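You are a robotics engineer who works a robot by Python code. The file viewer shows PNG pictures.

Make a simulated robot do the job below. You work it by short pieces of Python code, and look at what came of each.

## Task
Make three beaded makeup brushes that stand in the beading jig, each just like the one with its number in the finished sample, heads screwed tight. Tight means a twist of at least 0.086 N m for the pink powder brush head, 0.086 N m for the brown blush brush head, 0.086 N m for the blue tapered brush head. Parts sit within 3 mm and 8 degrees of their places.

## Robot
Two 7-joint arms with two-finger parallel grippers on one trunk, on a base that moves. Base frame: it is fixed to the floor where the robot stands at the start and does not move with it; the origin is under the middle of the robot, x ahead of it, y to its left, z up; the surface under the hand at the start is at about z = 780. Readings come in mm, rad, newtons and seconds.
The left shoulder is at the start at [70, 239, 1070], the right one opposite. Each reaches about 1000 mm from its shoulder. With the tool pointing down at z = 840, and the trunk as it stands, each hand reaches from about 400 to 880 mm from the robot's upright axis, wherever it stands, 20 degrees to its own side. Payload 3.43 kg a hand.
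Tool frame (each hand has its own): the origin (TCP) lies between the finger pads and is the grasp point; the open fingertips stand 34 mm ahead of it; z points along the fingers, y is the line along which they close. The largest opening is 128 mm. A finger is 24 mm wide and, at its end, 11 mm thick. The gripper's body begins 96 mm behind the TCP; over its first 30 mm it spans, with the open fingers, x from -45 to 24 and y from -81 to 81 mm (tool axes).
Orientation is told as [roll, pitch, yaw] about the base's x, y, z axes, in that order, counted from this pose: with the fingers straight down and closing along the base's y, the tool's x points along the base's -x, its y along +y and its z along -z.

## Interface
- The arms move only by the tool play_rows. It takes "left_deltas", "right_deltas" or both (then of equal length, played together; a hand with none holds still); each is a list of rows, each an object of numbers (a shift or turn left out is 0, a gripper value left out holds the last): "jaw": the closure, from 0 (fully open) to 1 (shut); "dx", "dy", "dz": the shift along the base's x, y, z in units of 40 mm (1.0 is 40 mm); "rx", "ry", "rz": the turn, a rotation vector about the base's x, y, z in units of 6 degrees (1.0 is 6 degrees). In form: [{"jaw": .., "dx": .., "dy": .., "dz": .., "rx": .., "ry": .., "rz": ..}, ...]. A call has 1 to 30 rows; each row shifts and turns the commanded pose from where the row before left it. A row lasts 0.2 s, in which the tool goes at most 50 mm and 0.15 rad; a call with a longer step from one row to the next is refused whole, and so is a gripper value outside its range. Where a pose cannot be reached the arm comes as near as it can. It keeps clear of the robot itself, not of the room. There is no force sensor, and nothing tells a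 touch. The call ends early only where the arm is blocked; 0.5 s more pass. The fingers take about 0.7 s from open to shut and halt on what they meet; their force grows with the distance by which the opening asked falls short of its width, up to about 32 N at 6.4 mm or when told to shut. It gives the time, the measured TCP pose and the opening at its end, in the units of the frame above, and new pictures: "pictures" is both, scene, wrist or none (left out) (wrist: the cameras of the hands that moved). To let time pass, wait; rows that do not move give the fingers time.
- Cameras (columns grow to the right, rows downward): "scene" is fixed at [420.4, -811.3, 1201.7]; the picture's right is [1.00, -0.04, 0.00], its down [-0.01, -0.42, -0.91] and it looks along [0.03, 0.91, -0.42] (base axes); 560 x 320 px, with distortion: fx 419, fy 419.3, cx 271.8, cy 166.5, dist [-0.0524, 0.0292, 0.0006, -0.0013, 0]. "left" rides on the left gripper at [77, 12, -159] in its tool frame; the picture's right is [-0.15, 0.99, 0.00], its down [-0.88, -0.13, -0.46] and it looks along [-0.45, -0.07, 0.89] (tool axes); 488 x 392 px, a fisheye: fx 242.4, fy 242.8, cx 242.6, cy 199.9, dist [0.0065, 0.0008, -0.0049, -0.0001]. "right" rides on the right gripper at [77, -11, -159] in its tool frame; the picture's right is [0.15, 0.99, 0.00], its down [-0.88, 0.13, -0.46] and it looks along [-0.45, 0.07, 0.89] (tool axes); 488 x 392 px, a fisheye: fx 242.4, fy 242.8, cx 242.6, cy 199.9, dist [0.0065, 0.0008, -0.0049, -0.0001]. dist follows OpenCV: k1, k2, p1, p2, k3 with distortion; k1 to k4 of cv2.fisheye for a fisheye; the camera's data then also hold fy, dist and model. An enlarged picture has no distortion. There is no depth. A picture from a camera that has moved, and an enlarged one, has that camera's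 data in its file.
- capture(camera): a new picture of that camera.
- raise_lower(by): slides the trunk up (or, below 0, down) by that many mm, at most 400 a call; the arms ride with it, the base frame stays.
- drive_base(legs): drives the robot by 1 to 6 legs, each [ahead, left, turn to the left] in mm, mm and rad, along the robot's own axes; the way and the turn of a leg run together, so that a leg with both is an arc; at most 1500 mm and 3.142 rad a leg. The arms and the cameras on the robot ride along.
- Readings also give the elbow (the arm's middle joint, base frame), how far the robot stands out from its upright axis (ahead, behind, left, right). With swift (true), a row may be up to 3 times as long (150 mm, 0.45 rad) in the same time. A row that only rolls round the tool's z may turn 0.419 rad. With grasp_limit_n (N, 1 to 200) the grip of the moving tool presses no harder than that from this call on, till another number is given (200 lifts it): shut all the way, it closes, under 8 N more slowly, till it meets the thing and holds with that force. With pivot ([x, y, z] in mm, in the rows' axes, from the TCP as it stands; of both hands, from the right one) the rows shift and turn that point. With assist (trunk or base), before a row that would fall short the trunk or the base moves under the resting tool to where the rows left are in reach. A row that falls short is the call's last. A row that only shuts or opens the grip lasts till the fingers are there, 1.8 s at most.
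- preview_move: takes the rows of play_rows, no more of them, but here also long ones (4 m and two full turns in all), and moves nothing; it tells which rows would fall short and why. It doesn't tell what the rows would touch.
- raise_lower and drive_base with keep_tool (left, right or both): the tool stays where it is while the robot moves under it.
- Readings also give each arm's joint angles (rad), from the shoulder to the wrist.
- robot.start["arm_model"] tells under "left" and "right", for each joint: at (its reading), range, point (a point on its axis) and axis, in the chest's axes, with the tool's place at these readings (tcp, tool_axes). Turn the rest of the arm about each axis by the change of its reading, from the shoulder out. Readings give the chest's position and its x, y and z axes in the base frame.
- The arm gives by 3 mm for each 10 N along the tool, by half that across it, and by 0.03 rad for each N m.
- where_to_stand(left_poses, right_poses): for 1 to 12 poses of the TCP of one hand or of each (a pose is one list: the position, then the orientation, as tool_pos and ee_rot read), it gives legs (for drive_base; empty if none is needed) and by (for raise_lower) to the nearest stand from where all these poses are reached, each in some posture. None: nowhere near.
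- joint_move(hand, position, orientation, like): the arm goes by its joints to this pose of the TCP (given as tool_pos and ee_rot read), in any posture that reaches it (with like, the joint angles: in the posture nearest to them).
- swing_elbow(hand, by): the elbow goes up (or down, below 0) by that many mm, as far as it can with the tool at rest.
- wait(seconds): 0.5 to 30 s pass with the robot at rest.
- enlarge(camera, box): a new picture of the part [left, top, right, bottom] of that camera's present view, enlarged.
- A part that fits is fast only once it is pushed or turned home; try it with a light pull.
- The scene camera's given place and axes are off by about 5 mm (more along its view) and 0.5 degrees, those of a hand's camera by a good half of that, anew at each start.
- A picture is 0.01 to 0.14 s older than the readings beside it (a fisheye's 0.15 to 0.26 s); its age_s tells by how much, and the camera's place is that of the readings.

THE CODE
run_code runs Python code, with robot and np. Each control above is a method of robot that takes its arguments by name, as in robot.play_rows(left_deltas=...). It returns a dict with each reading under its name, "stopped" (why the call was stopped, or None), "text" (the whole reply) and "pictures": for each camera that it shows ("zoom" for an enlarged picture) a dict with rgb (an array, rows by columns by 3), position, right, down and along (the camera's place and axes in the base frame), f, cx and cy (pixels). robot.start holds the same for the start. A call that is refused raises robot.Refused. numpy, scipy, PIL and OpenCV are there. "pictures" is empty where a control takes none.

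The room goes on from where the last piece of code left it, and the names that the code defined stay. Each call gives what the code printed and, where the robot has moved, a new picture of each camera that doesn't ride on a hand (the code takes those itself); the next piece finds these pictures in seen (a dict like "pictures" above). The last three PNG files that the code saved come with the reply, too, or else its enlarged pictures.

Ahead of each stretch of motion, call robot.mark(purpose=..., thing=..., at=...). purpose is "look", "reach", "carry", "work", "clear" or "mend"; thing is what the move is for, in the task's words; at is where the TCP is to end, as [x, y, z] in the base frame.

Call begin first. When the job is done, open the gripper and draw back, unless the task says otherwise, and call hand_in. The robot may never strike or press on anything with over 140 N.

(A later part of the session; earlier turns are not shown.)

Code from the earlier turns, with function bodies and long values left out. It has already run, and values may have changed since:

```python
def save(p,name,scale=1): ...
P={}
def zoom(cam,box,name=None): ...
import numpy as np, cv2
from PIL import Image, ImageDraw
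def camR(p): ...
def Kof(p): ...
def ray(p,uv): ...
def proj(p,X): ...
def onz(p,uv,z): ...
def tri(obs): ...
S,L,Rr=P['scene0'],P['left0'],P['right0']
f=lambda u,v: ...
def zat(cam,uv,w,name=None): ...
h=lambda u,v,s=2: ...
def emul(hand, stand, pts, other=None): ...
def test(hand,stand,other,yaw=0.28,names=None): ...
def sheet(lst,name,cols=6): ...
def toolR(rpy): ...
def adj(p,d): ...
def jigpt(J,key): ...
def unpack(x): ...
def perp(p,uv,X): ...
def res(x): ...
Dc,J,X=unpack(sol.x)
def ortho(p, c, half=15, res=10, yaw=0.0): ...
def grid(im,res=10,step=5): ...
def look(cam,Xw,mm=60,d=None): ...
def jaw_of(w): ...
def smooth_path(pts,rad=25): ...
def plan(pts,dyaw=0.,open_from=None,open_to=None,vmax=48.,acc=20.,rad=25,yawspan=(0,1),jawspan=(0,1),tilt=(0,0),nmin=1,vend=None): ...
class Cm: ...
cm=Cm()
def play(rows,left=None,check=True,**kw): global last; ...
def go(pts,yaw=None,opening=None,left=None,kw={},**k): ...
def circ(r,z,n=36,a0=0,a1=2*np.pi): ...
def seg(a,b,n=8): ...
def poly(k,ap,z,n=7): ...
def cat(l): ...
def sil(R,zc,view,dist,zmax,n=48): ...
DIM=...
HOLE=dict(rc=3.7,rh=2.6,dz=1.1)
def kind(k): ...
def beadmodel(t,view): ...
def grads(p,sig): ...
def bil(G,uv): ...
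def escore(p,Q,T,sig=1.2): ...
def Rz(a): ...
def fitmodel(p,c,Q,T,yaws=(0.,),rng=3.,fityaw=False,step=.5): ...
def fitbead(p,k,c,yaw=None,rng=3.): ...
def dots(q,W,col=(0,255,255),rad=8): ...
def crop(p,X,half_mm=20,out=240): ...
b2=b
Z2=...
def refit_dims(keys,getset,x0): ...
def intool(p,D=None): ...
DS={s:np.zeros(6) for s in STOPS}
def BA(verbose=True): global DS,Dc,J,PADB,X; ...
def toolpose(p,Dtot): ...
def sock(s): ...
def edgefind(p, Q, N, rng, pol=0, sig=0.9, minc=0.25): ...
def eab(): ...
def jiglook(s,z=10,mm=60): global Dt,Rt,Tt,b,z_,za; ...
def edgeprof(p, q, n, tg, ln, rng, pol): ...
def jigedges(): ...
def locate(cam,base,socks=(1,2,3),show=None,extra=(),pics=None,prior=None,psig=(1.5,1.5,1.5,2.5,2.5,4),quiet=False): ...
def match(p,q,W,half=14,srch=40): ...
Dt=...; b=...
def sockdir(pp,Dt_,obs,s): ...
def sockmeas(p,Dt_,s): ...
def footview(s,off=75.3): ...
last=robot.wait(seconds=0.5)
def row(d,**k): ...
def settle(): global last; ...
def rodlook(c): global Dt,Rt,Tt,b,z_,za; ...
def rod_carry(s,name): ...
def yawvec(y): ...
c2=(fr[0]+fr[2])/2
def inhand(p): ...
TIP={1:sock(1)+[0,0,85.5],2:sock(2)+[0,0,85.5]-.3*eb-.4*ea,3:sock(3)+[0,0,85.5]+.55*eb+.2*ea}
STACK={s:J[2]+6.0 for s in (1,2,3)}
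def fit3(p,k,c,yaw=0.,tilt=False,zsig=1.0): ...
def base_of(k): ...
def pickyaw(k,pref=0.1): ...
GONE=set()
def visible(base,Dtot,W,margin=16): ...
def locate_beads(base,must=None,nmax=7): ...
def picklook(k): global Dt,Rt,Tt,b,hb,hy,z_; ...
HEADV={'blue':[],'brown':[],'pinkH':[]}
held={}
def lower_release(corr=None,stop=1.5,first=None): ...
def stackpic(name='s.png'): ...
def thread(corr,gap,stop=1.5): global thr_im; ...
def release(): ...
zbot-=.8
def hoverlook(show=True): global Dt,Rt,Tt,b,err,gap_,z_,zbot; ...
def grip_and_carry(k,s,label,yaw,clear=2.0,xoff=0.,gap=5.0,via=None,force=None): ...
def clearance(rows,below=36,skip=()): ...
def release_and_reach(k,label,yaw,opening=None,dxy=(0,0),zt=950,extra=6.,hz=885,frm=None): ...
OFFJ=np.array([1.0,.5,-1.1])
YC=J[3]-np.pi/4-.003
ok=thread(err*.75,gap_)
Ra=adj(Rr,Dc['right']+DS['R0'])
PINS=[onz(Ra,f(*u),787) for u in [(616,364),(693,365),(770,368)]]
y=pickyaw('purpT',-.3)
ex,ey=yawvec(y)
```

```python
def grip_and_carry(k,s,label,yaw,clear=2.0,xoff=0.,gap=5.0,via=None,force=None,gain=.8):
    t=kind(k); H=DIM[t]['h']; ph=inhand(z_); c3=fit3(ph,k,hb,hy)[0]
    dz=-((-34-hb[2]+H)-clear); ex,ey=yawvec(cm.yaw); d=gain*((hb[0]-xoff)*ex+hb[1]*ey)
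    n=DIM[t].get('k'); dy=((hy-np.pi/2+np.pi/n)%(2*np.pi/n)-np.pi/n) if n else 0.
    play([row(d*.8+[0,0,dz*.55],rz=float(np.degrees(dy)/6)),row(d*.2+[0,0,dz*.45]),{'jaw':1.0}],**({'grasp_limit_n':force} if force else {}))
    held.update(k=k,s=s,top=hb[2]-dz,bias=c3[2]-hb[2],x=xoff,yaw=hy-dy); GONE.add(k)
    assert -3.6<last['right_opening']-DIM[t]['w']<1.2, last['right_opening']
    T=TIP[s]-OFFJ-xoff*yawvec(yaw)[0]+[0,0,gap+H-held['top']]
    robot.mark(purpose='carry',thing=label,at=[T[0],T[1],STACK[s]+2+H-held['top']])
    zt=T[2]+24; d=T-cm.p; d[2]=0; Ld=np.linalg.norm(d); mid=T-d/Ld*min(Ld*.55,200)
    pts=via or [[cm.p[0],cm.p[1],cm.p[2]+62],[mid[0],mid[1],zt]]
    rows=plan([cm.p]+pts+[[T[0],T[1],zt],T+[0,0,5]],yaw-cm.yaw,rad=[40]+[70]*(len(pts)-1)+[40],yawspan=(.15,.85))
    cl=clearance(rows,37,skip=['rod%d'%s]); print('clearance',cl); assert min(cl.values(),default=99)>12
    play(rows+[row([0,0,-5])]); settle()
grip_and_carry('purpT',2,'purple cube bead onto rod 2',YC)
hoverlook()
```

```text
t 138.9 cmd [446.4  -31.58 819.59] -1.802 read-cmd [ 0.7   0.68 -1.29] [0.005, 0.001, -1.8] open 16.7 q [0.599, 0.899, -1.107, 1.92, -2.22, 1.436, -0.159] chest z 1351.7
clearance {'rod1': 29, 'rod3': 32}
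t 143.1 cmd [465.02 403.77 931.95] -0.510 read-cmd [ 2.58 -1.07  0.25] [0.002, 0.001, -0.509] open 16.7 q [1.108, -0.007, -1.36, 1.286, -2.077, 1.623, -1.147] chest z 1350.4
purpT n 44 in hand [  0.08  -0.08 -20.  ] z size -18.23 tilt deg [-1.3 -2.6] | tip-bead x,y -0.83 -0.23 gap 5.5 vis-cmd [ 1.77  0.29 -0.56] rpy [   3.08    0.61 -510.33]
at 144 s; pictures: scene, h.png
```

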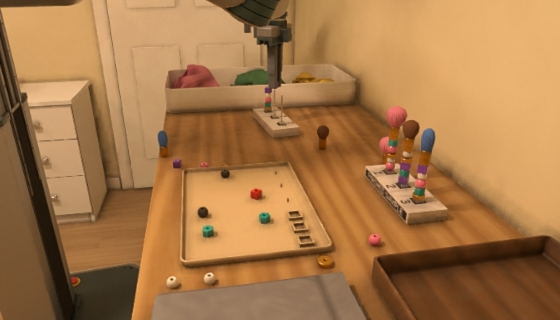

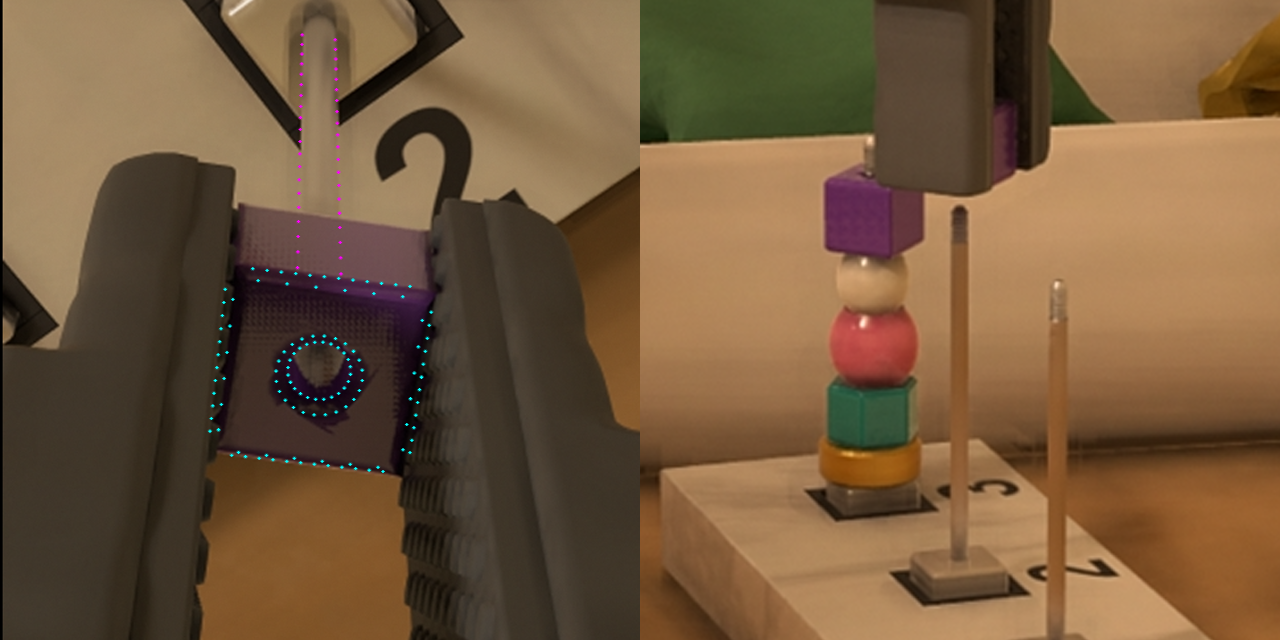

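```python
ok=thread(err*.75,gap_,stop=2.)
assert ok
release(); release_and_reach('greenT2','green hexagon bead, second on brush 2',pickyaw('greenT2',-.2),opening=33); picklook('greenT2')
zs=adj(look('scene',sock(3)+[0,0,45],90),Dc['scene'])
```

```text
t 145.8 cmd [464.39 403.92 848.92] -0.510 read-cmd [ 0.51 -0.02 -1.12] [0.002, 0.001, -0.509] open 16.7 q [1.026, -0.038, -1.428, 1.138, -2.133, 1.475, -1.213] chest z 1350.4
after: in hand [  0.02  -0.45 -20.  ] dz -1.1170913867930494
t 146.5 cmd [464.39 403.92 848.92] -0.510 read-cmd [ 1.01 -0.32 -0.72] [0.001, 0.001, -0.509] open 25.3 q [1.026, -0.038, -1.428, 1.136, -2.131, 1.475, -1.215] chest z 1350.4
clearance {'rod1': 23, 'rod3': 21}
t 151.7 cmd [ 425.02 -145.98  826.52] -0.184 read-cmd [0.88 0.18 0.38] [0.005, 0.002, -0.18] open 33.1 q [0.735, 1.192, -1.382, 1.967, -2.105, 1.148, -1.843] chest z 1351.4
landmarks [('black2', 0.05), ('greenT1', 0.1), ('red', 0.09), ('white2', 0.07), ('black1', 0.09), ('white1', 0.06), ('greenT2', 0.03)] [ 0.2  -1.06  1.87  0.88 -1.19 -0.46] sd [0.19 0.36 0.21 2.01 0.72 0.47]
greenT2 in hand [ -0.68   0.58 -30.57] (reading) [ -0.24   0.65 -31.63] (size) [ -0.18   0.65 -31.77] yaw 29.5 tips above base 9.6 vis-cmd [ 0.66 -0.84  0.56] rpy [   4.69    2.97 -180.65]
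at 152 s; pictures: scene, t.png, p.png
```

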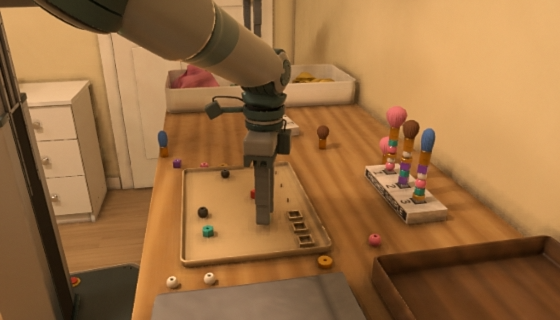

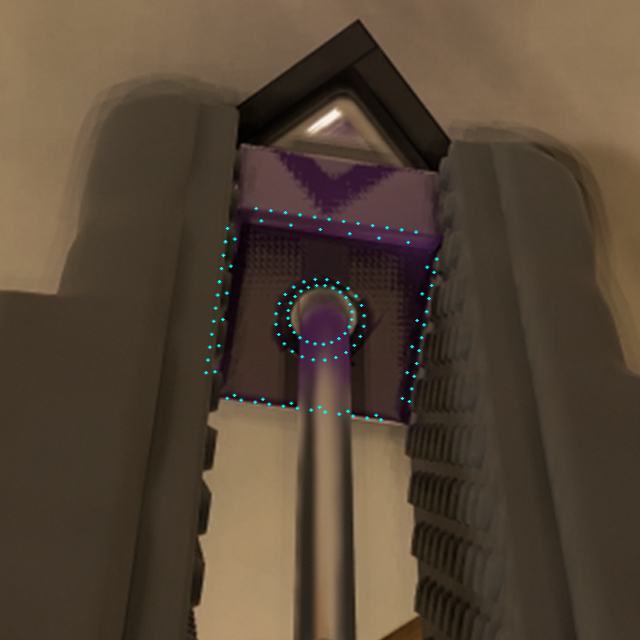

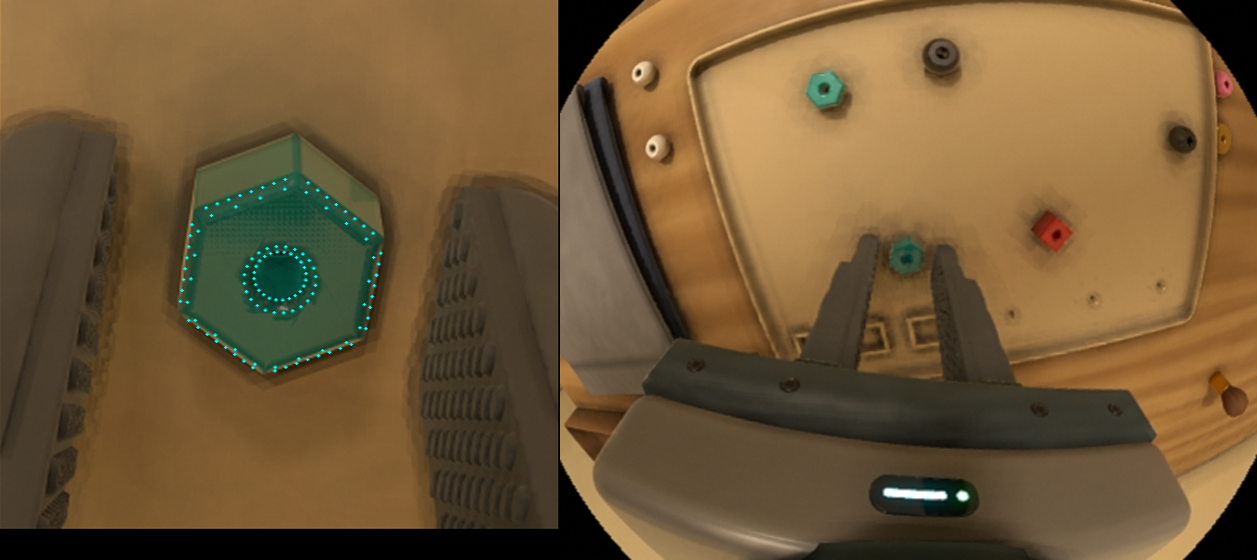

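```python
OFFJ=np.array([1.3,.3,-1.0])
grip_and_carry('greenT2',2,'green hexagon bead onto rod 2',0.276)
hoverlook()
def sideview(p,c,half=50,res=10):
    # vertical plane through c facing the camera
    v=np.array(c)-p['position']; v[2]=0; v/=np.linalg.norm(v); e=np.array([v[1],-v[0],0]); n=int(2*half*res); g=(np.arange(n)-(n-1)/2)/res
    U,V=np.meshgrid(g[n//4:3*n//4],g); W=np.array(c,float)+U.reshape(-1,1)*e-V.reshape(-1,1)*np.array([0,0,1.]); uv=proj(p,W).astype(np.float32)
    im=cv2.remap(p['rgb'],uv[:,0].reshape(U.shape),uv[:,1].reshape(U.shape),cv2.INTER_CUBIC)
    for z in range(int(c[2]-half)//5*5+5,int(c[2]+half),5):
        yy=int(round((n-1)/2-(z-c[2])*res)); cv2.line(im,(0,yy),(25 if z%10 else 45,yy),(0,255,255),1); cv2.circle(im,(n//4,yy),1,(0,255,255),-1)
        if z%10==0: cv2.putText(im,str(z),(47,yy+4),0,.45,(0,255,255),1,cv2.LINE_AA)
    return im
zs=adj(look('scene',sock(3)+[0,0,42],60),Dc['scene'])
sam=[adj(P['s2.png'],Dc['scene']),adj(P['s3.png'],Dc['scene']),adj(P['s1.png'],Dc['scene'])]
S3s=c2-65*yawvec(.146)[1]; print(S3s)
Image.fromarray(np.hstack([sideview(zs,np.r_[TIP[3][:2],850]),sideview(sam[1],np.r_[S3s[:2],850]),sideview(sam[0],np.r_[S3s[:2],850])])).save('o.png')
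```

```text
t 154.6 cmd [ 424.57 -145.43  818.95] -0.192 read-cmd [ 0.93 -0.77  0.15] [0.004, 0.001, -0.189] open 18.6 q [0.723, 1.182, -1.386, 1.953, -2.117, 1.138, -1.833] chest z 1351.4
clearance {'rod1': 28, 'rod3': 33}
t 158.6 cmd [464.72 403.97 931.85] 0.276 read-cmd [ 0.38  1.13 -0.15] [0.001, 0.002, 0.278] open 18.6 q [1.171, -0.003, -1.454, 1.281, -1.988, 1.559, -1.901] chest z 1350.1
greenT2 n 49 in hand [ -0.22  -0.16 -23.  ] z size -22.23 tilt deg [1.  1.2] | tip-bead x,y -0.38 -0.87 gap 4.9 vis-cmd [ 1.58  1.31 -1.1 ] rpy [  3.77  -1.32 278.66]
[ 723.33 -117.11  804.4 ]
at 159 s; pictures: scene, h.png, o.png
```

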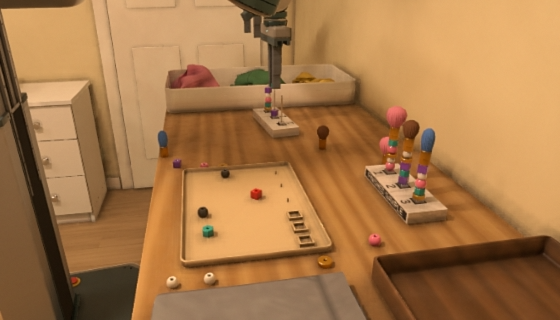

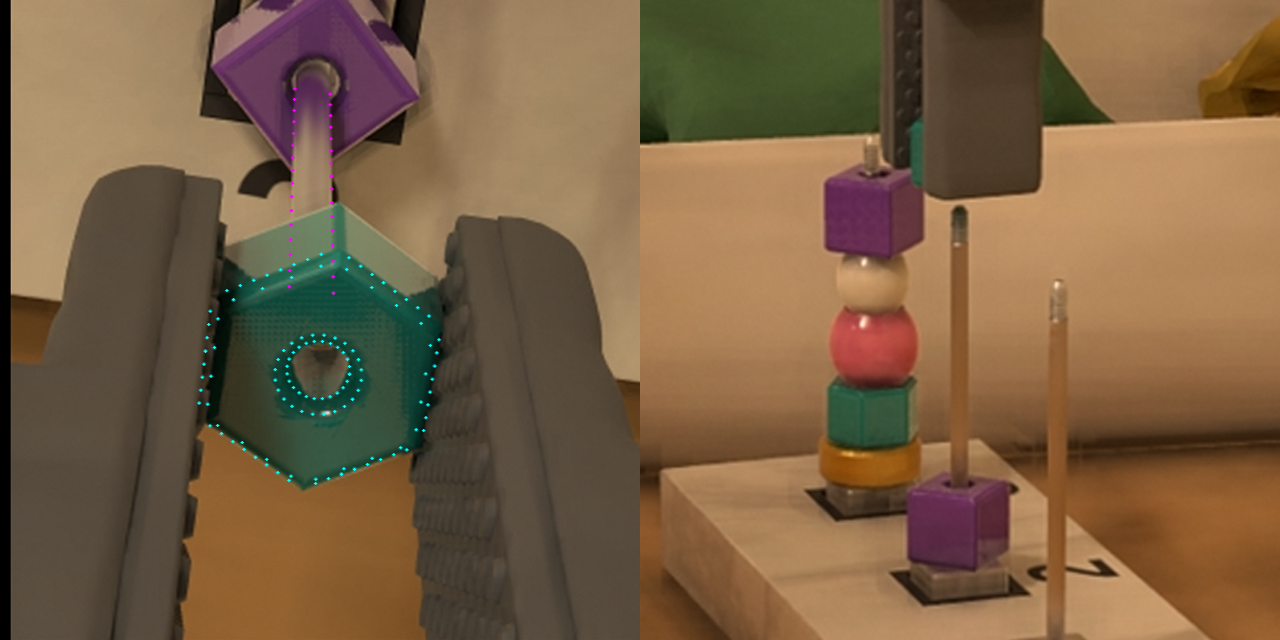

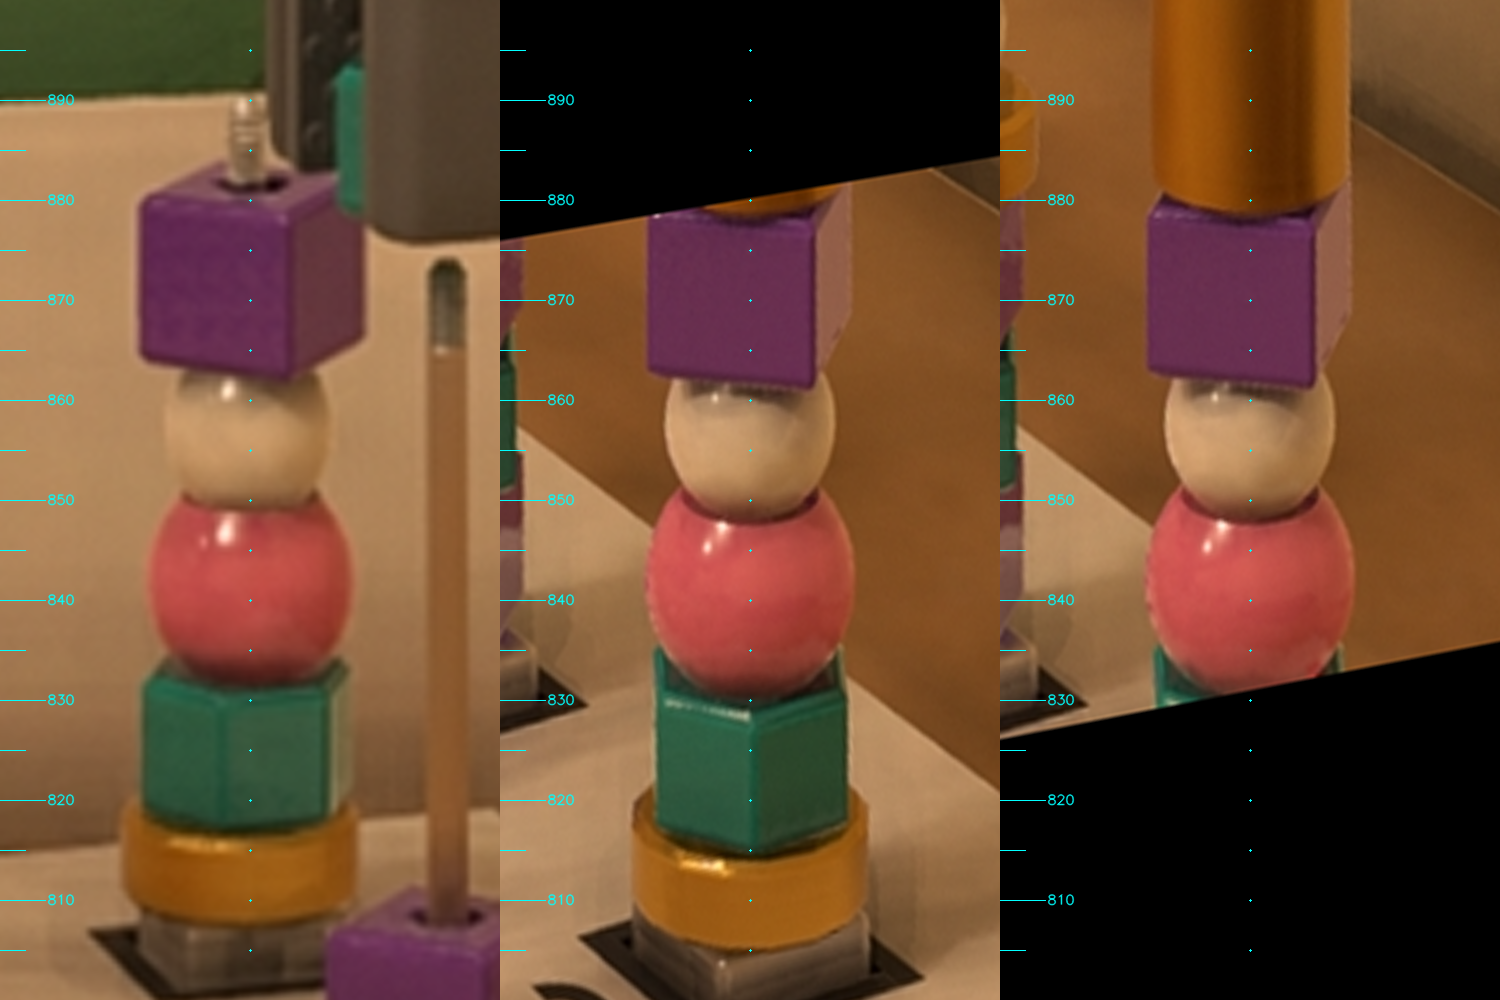

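```python
for t,H in dict(gold=9.,green=14.,pink=17.,white=14.,purp=17.,black=17.,red=17.).items(): DIM[t]['hm']=DIM[t]['h']; DIM[t]['h']=H
def beadmodel(t,view):
    D=DIM[t]; l=[circ(HOLE['rc'],0,24),circ(HOLE['rh'],-HOLE['dz'],24)]
    if 'R' in D: l+=[circ(D['rt'],0,36),sil(D['R'],-D['hm']/2,view,np.linalg.norm(view),D['hm']/2)]
    elif 'k' in D: l+=[poly(D['k'],D['w']/2,-0.7,48//D['k']),poly(D['k'],D['w']/2-.7,0,24//D['k'])]
    else: l+=[circ(11.85,-.8,48),circ(11.05,0,24)]
    return cat(l)
STACK[3]=810.35+71; STACK[2]=810.35+17; zbot-=1; gap_-=1
ok=thread(err*.75,gap_,stop=1.5)
assert ok
release(); release_and_reach('purpA','purple cube bead, third on brush 2',pickyaw('purpA',-.2),opening=31,hz=878); stackpic(); picklook('purpA')
```

```text
t 161.9 cmd [464.62 403.27 866.95] 0.276 read-cmd [ 2.88 -0.67 -0.95] [-0.001, 0.001, 0.281] open 18.6 q [1.089, -0.024, -1.491, 1.176, -2.054, 1.468, -1.957] chest z 1350.5
after: in hand [ -0.25  -0.1  -23.  ] dz -0.9531702648832834
t 162.4 cmd [464.62 403.27 866.95] 0.276 read-cmd [ 2.58 -0.57  0.25] [-0.004, 0.004, 0.28] open 27.8 q [1.089, -0.026, -1.489, 1.169, -2.051, 1.468, -1.962] chest z 1350.5
clearance {'blue': 25, 'rod1': 16, 'rod3': 18}
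t 165.4 cmd [219.87 111.84 821.67] -0.037 read-cmd [ 1.23 -0.94  0.63] [0.002, 0.002, -0.032] open 30.6 q [0.712, 0.592, -1.66, 2.292, -2.482, 1.623, -1.145] chest z 1351.5
landmarks [('black2', 0.07), ('greenT1', 0.04), ('purpA', 0.02)] [-0.68 -0.95  1.28  1.81  0.35  0.48] sd [0.43 0.7  0.64 3.39 2.05 0.62]
purpA in hand [ -0.75   0.49 -26.95] (reading) [ -0.39   0.56 -27.75] (size) [ -0.72   0.49 -27.01] yaw 89.2 tips above base 10.0 vis-cmd [ 0.8  -0.57  0.95] rpy [  2.64   3.02 -30.73]
at 166 s; pictures: scene, t.png, s.png, p.png
```

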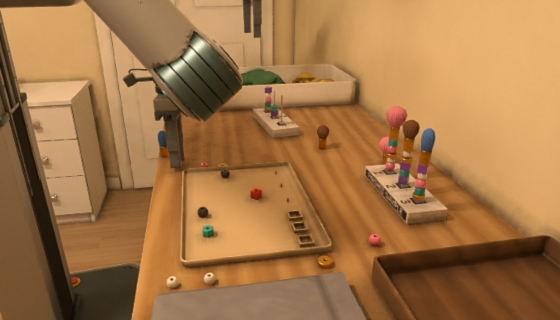

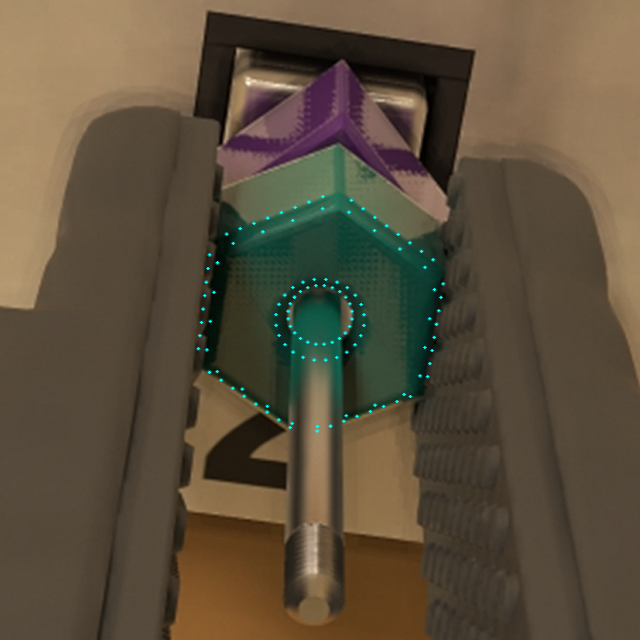

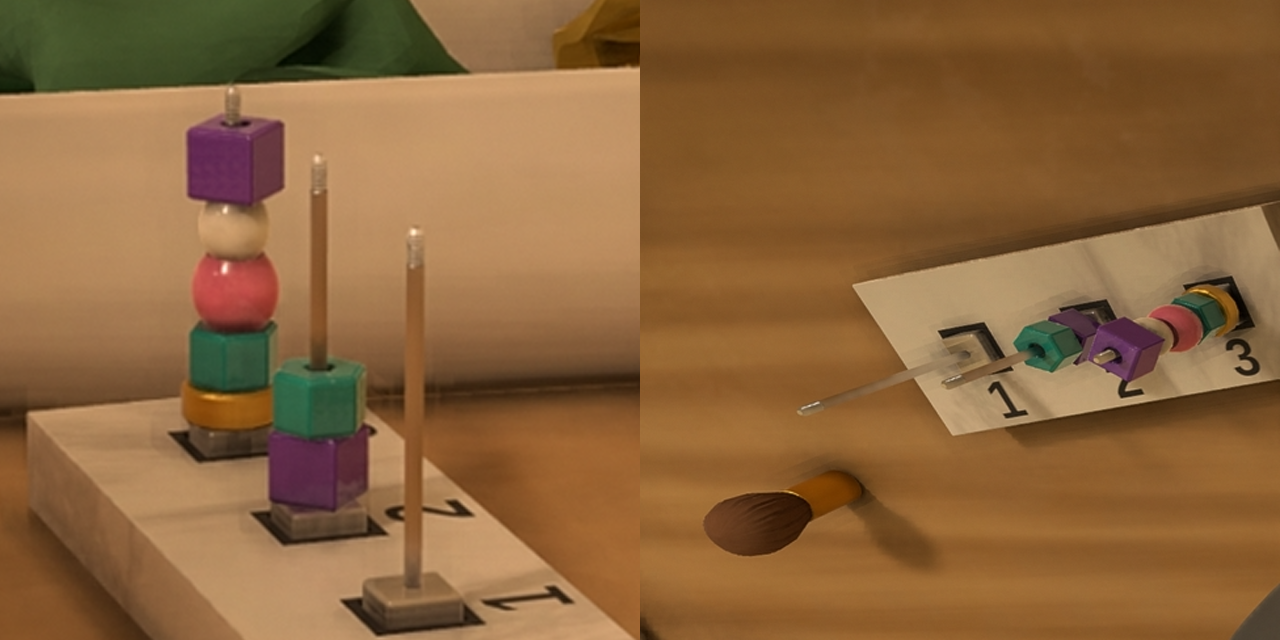

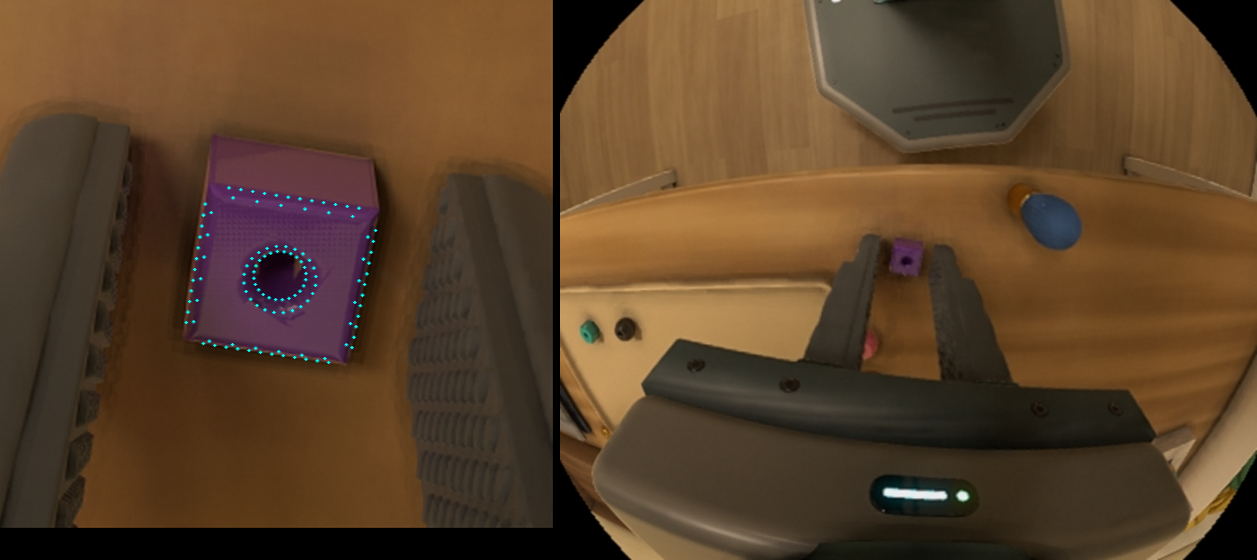

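```python
HEADV['blue'].append(adj(look('right',[180,178,812],95,b),Dt))
OFFJ=np.array([1.5,.5,-1.0])
grip_and_carry('purpA',2,'purple cube bead onto rod 2',YC,clear=2.7)
hoverlook()
```

```text
t 168.5 cmd [219.29 112.25 814.41] -0.051 read-cmd [ 0.21 -0.45  1.29] [-0.002, 0.005, -0.049] open 16.5 q [0.702, 0.59, -1.66, 2.272, -2.489, 1.613, -1.138] chest z 1351.5
clearance {'blue': 30, 'rod1': 32, 'rod3': 32}
t 172.4 cmd [464.52 403.77 932.55] -0.510 read-cmd [-0.12 -0.67 -0.05] [-0.004, 0.001, -0.507] open 16.5 q [1.155, -0.002, -1.431, 1.286, -2.011, 1.58, -1.122] chest z 1351.1
purpA n 40 in hand [  0.02  -0.08 -19.7 ] z size -20.48 tilt deg [-1.5 -1.6] | tip-bead x,y 0.73 0.25 gap 4.9 vis-cmd [ 0.66  0.82 -1.12] rpy [  -1.35   -3.95 -505.85]
at 173 s; pictures: scene, h.png
```

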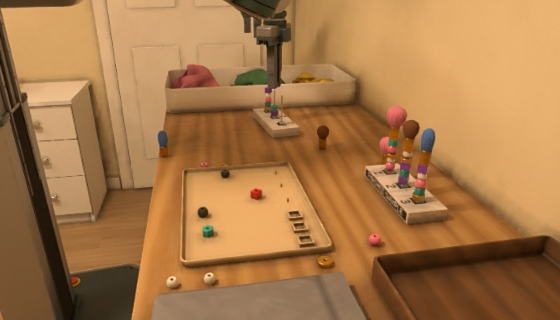

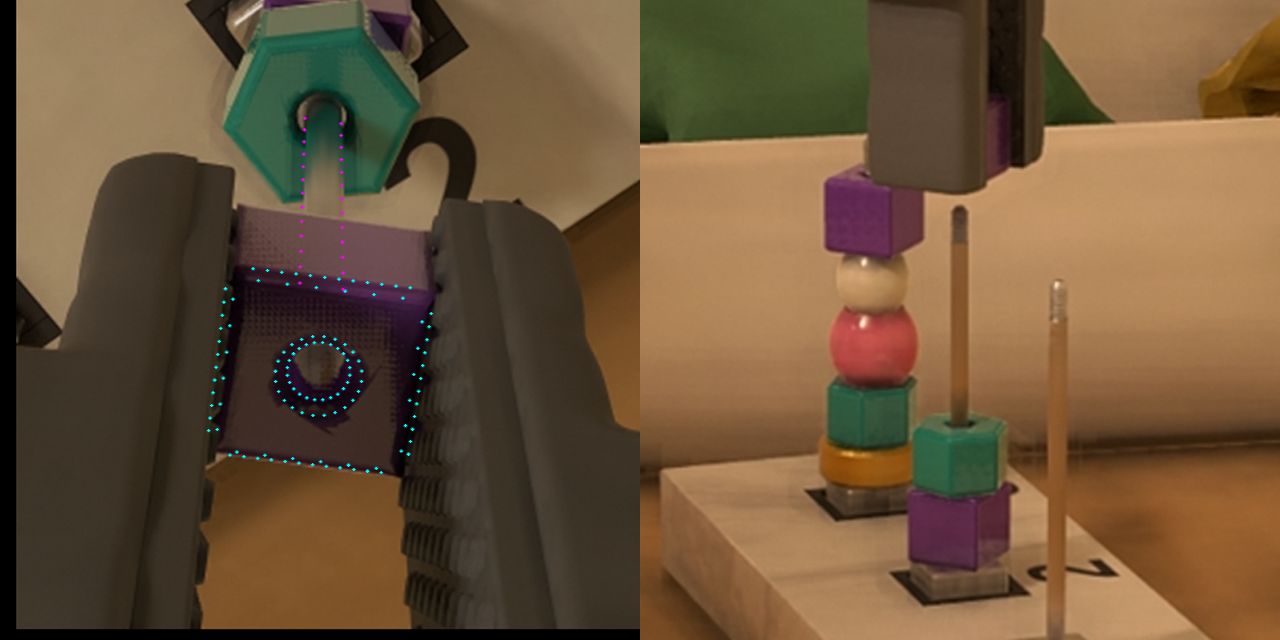

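```python
ok=thread(err*.75,gap_)
assert ok
YR=0.146-np.pi/2; ex,ey=yawvec(YR)
release(); release_and_reach('goldB','gold disc bead, fourth on brush 2',YR,opening=33,dxy=(-3*ex)[:2],extra=11); stackpic(); picklook('goldB')
```

```text
t 174.8 cmd [465.09 403.67 880.67] -0.510 read-cmd [ 1.11 -1.27  1.03] [0.0, 0.003, -0.506] open 16.5 q [1.091, -0.017, -1.456, 1.206, -2.063, 1.504, -1.169] chest z 1350.7
after: in hand [  0.17   0.14 -19.7 ] dz 1.0278021252441931
t 175.6 cmd [465.09 403.67 880.67] -0.510 read-cmd [ 0.91 -0.87  0.53] [-0.003, 0.002, -0.505] open 25.5 q [1.091, -0.019, -1.456, 1.201, -2.061, 1.504, -1.171] chest z 1350.7
clearance {'rod1': 22, 'rod3': 22}
t 178.5 cmd [329.94 100.21 826.42] -1.425 read-cmd [ 1.06 -1.01 -0.32] [-0.001, -0.001, -1.42] open 32.9 q [0.686, 0.668, -1.374, 2.121, -2.347, 1.592, -0.093] chest z 1350.4
landmarks [('goldB', 0.01)] [-0.81  0.09  0.   -0.17 -1.32 -0.1 ] sd [0.66 0.55 1.   2.54 3.07 3.  ]
goldB in hand [  1.59  -1.1  -39.27] (reading) [  1.5   -1.1  -39.05] (size) [  1.18  -1.15 -38.25] yaw 0.0 tips above base 14.3 vis-cmd [ 1.33 -1.19  0.27] rpy [   -1.2     -0.74 -1419.92]
at 179 s; pictures: scene, t.png, s.png, p.png
```

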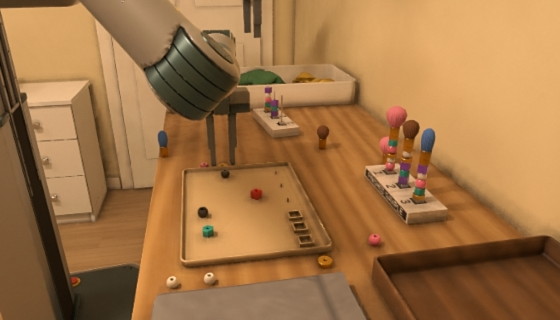

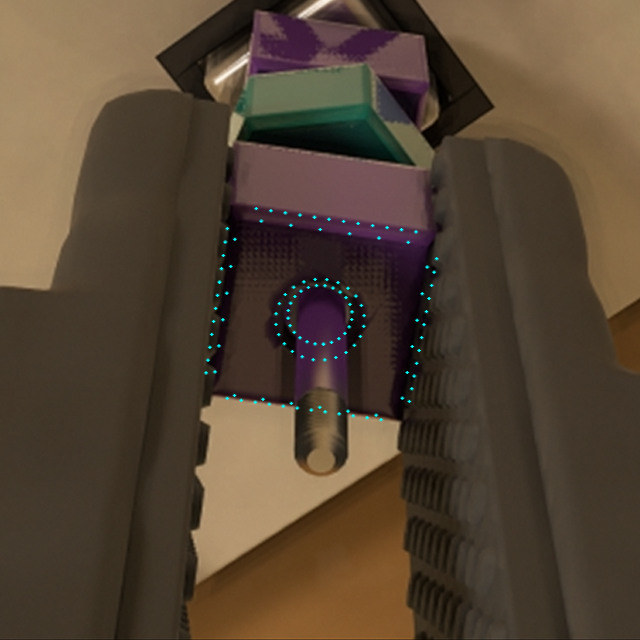

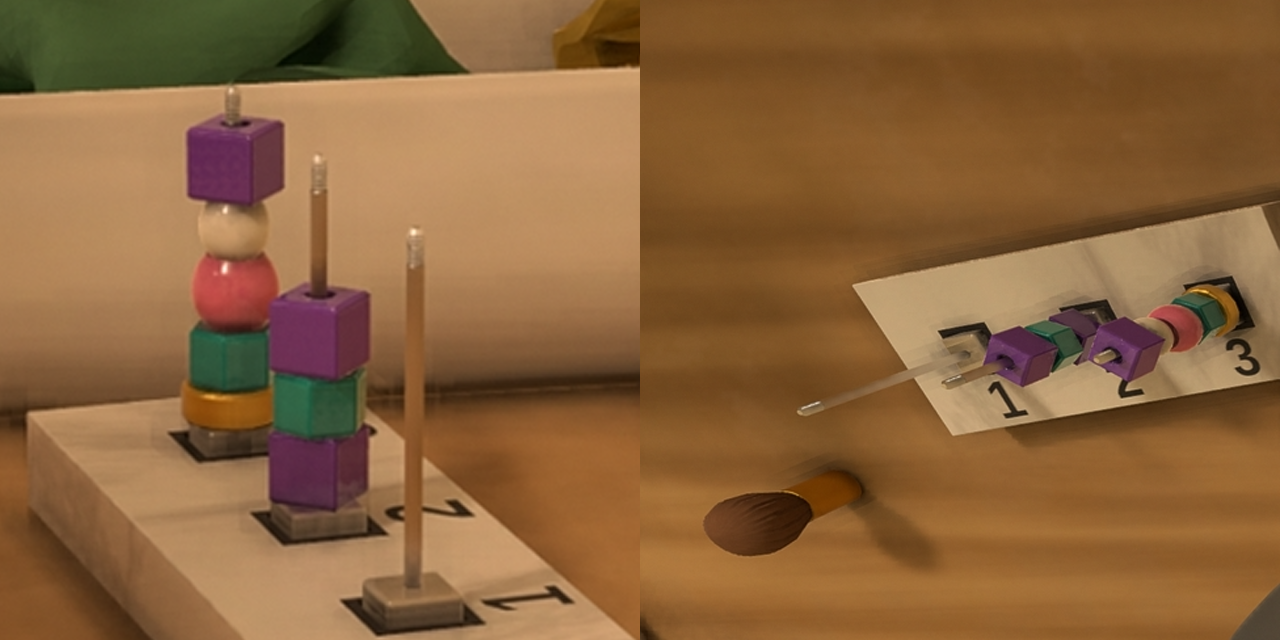

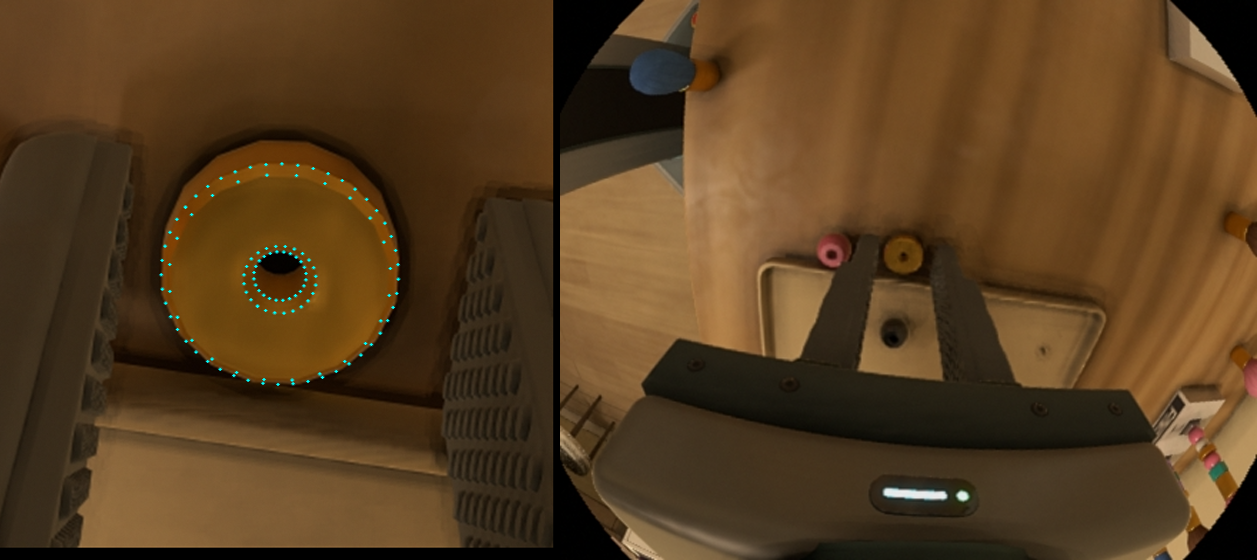

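```python
HEADV['blue'].append(adj(look('right',[180,178,812],95,b),Dt))
hb=np.array([1.5,-1.1,-39.0]); OFFJ=np.array([1.2,.5,-1.0])
grip_and_carry('goldB',2,'gold disc bead onto rod 2',-0.3,clear=2.5,xoff=2.5)
hoverlook()
```

```text
t 181.3 cmd [328.95 100.88 814.92] -1.425 read-cmd [-0.35 -1.78  0.28] [0.005, -0.001, -1.421] open 22.9 q [0.67, 0.663, -1.382, 2.103, -2.374, 1.573, -0.094] chest z 1350.4
clearance {'rod1': 29, 'rod3': 27}
t 185.1 cmd [462.43 404.51 932.35] -0.300 read-cmd [ 3.07  0.59 -0.75] [-0.001, 0.003, -0.299] open 23.2 q [1.171, -0.002, -1.457, 1.283, -1.986, 1.56, -1.319] chest z 1349.4
goldB n 40 in hand [  2.46  -0.07 -27.5 ] z size -29.02 tilt deg [1.1 0.7] | tip-bead x,y -1.02 -0.37 gap 5.0 vis-cmd [ 2.4   0.7  -1.04] rpy [  -2.89    0.85 -299.62]
at 186 s; pictures: scene, h.png
```

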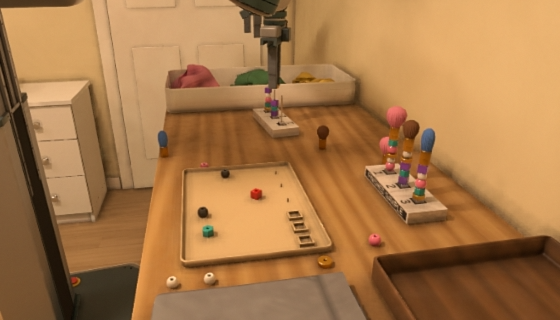

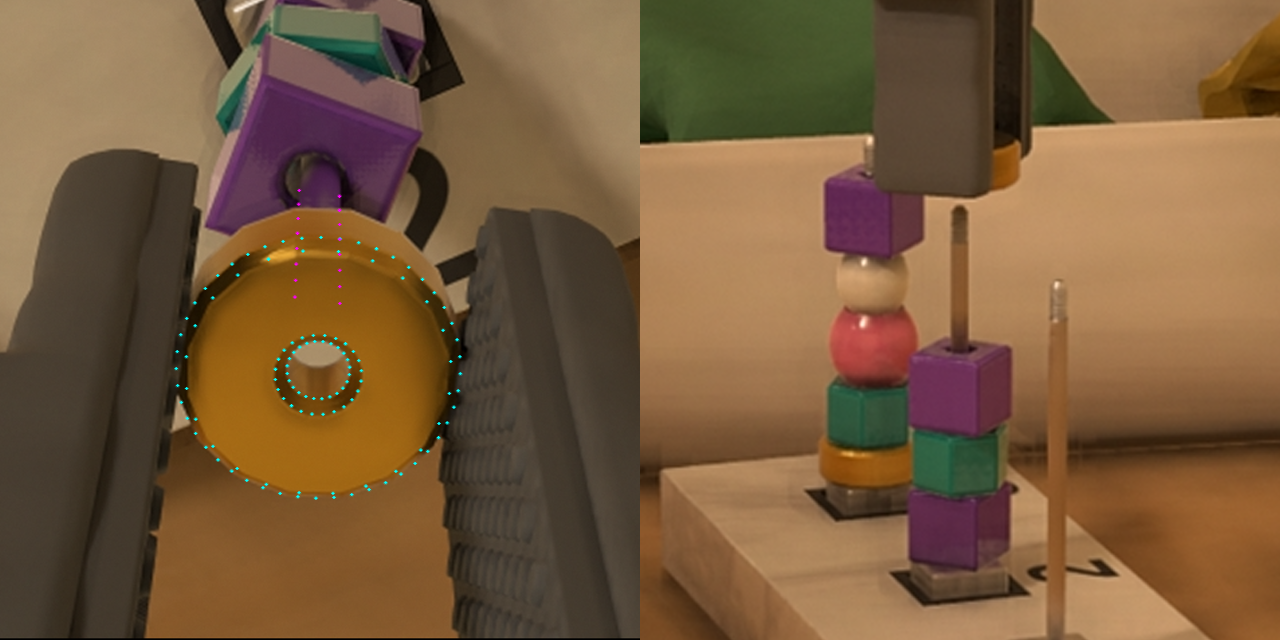

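```python
ok=thread(err*.75,gap_)
Rb=adj(b2,Dc['right']+DS['R2'])
im=grid(ortho(Ra,[450,-270,786],210,2.5,.146),2.5,20)
Image.fromarray(np.hstack([cv2.resize(thr_im,(1050,1050))[:,200:850],im])).save('t.png')
```

```text
t 187.5 cmd [461.62 404.47 897.39] -0.300 read-cmd [ 2.08 -1.07 -0.79] [0.001, 0.002, -0.297] open 23.2 q [1.121, -0.012, -1.468, 1.239, -2.032, 1.517, -1.347] chest z 1349.3
after: in hand [  2.52  -0.14 -27.5 ] dz -0.7905794797158023
at 187 s; pictures: scene, t.png
```

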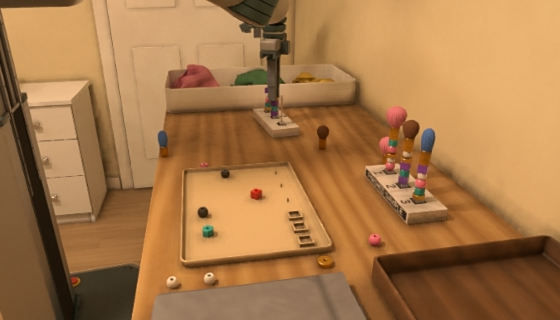

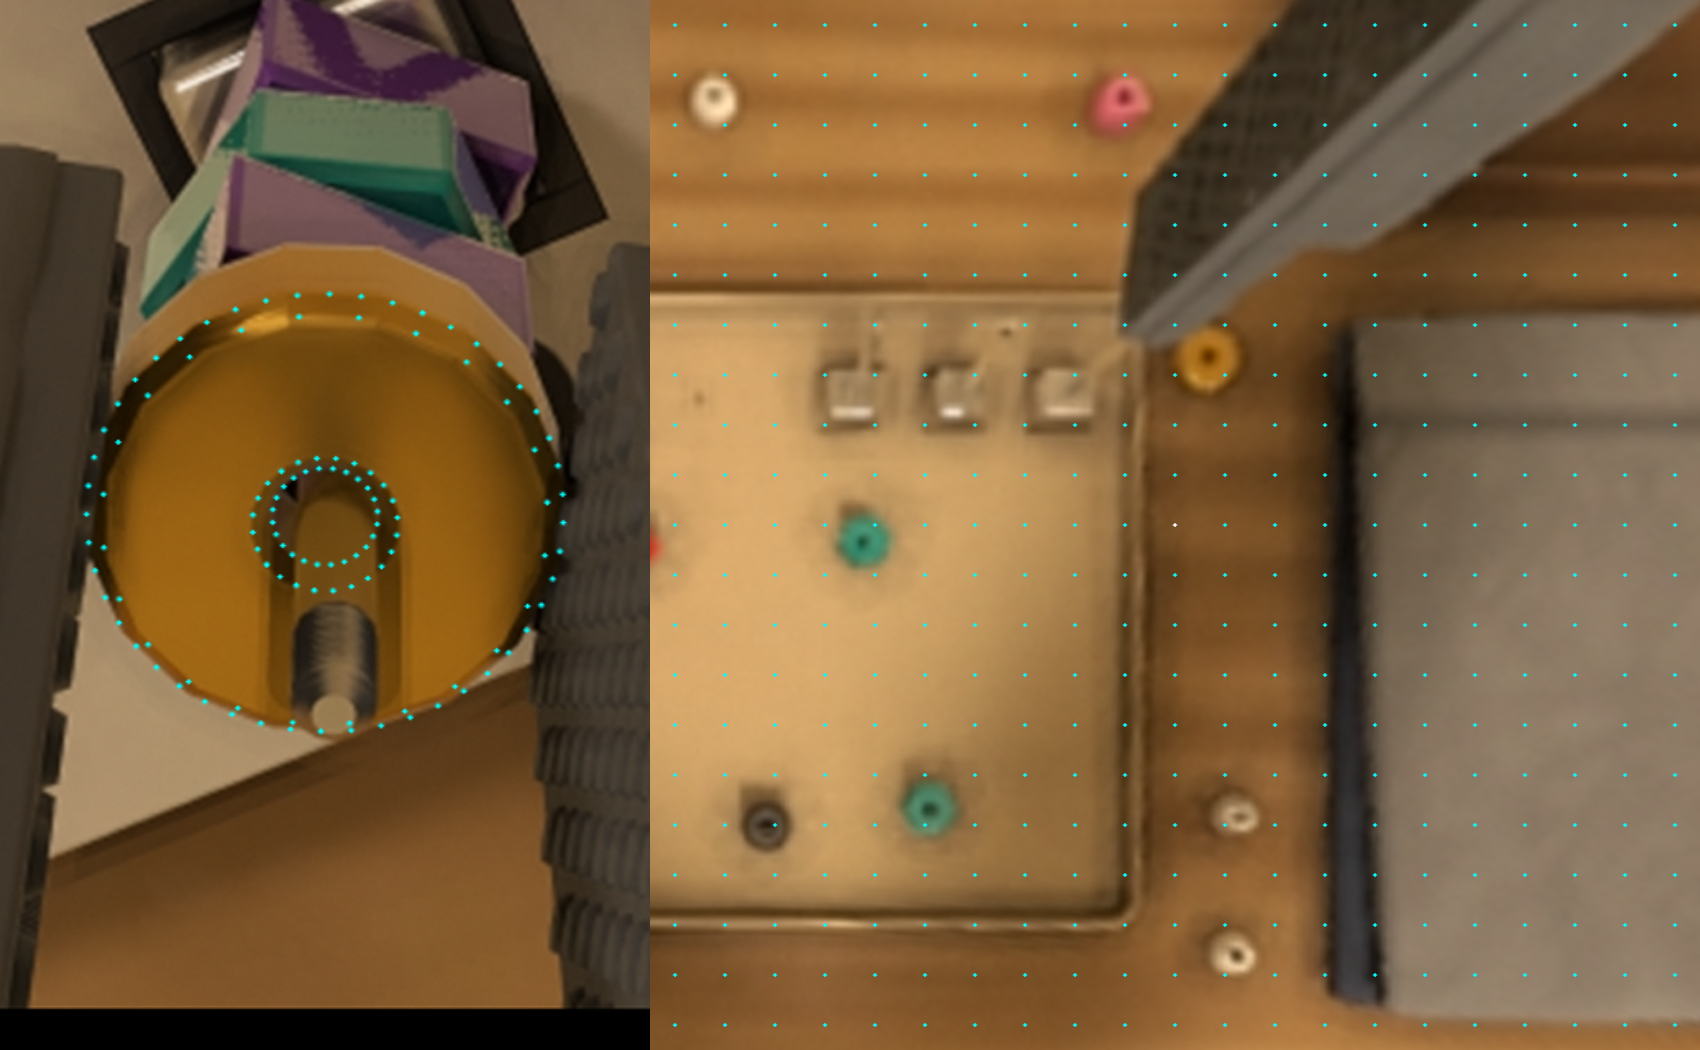

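```python
assert ok
release(); release_and_reach('white2','white pearl bead, fifth on brush 2',-0.15,opening=29,extra=8); stackpic(); picklook('white2')
```

```text
t 188.0 cmd [461.62 404.47 897.39] -0.300 read-cmd [ 0.68  0.03 -0.29] [-0.003, 0.002, -0.299] open 32.7 q [1.122, -0.014, -1.468, 1.234, -2.028, 1.52, -1.349] chest z 1349.3
clearance {'rod1': 18, 'rod3': 14}
t 193.3 cmd [ 339.25 -309.17  823.54] -0.150 read-cmd [ 1.65 -0.33 -0.84] [0.004, 0.003, -0.15] open 28.8 q [0.665, 1.531, -1.58, 1.974, -2.073, 0.768, -2.075] chest z 1351.6
landmarks [('white1', 0.18), ('greenT1', 0.14), ('black2', 0.06), ('white2', 0.11)] [-1.02 -0.6  -0.51  0.76 -1.83 -1.04] sd [0.49 0.56 0.38 2.76 2.29 0.92]
white2 in hand [  0.1    0.26 -30.44] (reading) [  0.07   0.25 -30.39] (size) [ -0.21   0.21 -29.71] yaw 0.0 tips above base 10.4 vis-cmd [ 0.09 -0.5  -0.56] rpy [   3.8     7.16 -150.34]
at 194 s; pictures: scene, s.png, p.png
```

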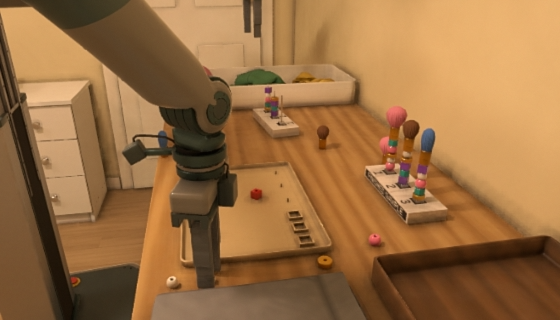

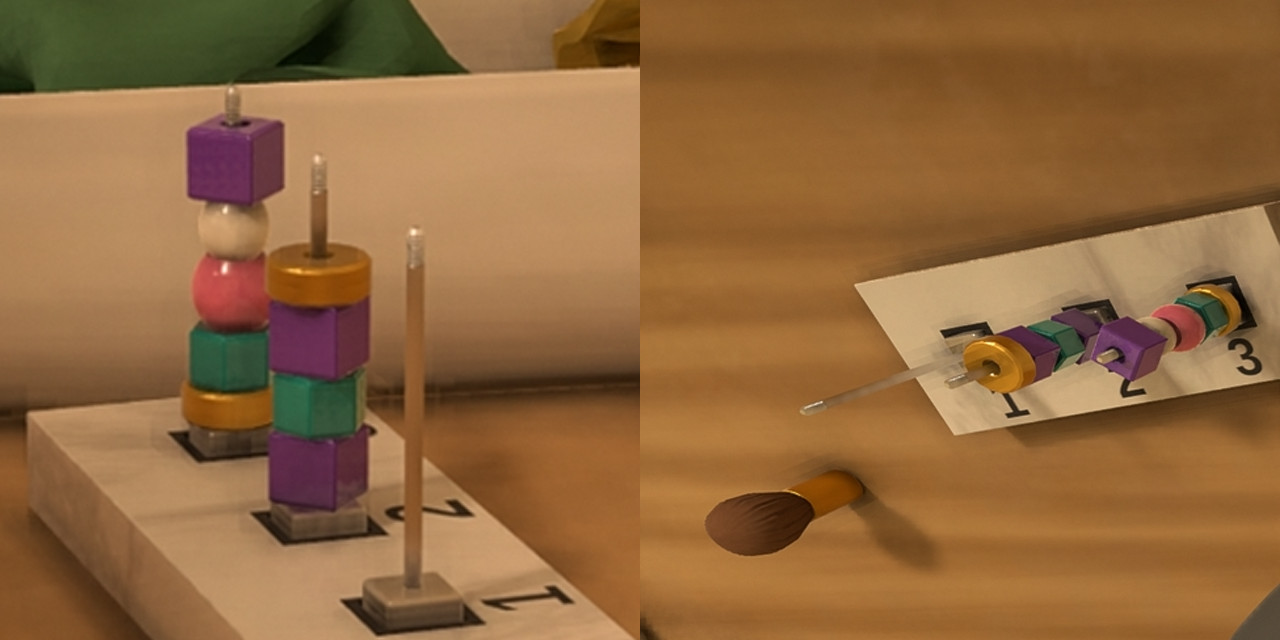

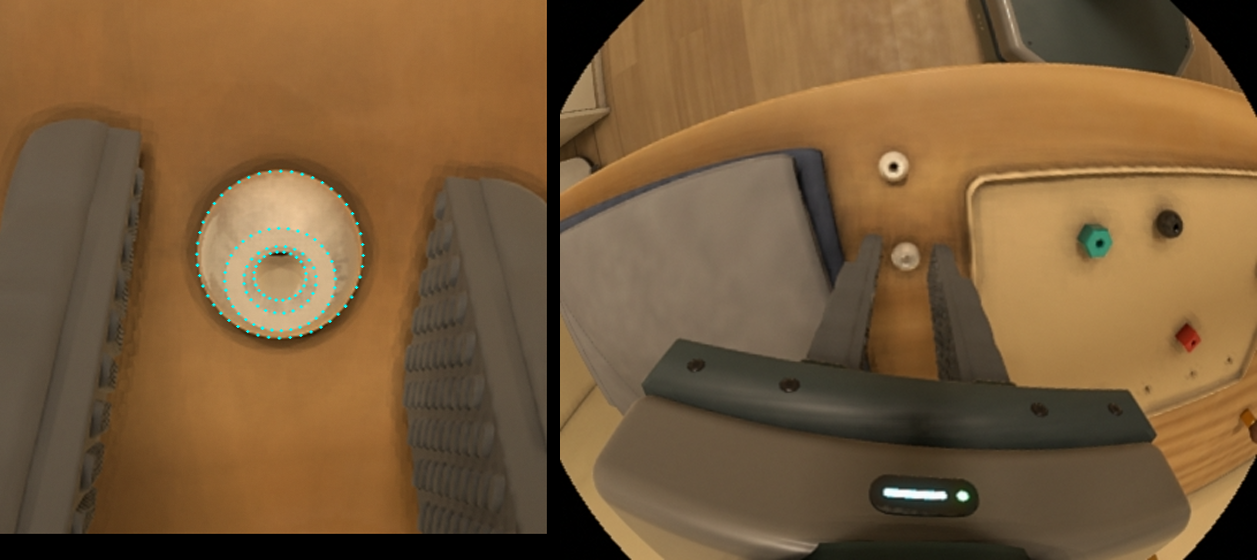

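```python
OFFJ=np.array([1.4,.6,-1.0])
grip_and_carry('white2',2,'white pearl bead onto rod 2',0.2,clear=2.5)
hoverlook()
```

```text
t 196.9 cmd [ 339.35 -308.97  815.59] -0.150 read-cmd [2.05 0.17 0.31] [0.002, 0.002, -0.151] open 15.2 q [0.654, 1.515, -1.58, 1.962, -2.091, 0.763, -2.061] chest z 1351.6
clearance {'rod1': 29, 'rod3': 35}
t 202.3 cmd [464.62 403.67 932.35] 0.200 read-cmd [ 1.18 -1.77 -0.25] [0.003, 0.0, 0.207] open 15.2 q [1.194, 0.007, -1.489, 1.293, -1.958, 1.536, -1.812] chest z 1348.9
white2 n 47 in hand [ -0.26  -0.07 -22.5 ] z size -22.3 tilt deg [0.1 0.5] | tip-bead x,y 0.36 0.78 gap 4.9 vis-cmd [ 1.42 -0.18 -1.07] rpy [  1.63  -0.77 205.96]
at 203 s; pictures: scene, h.png
```

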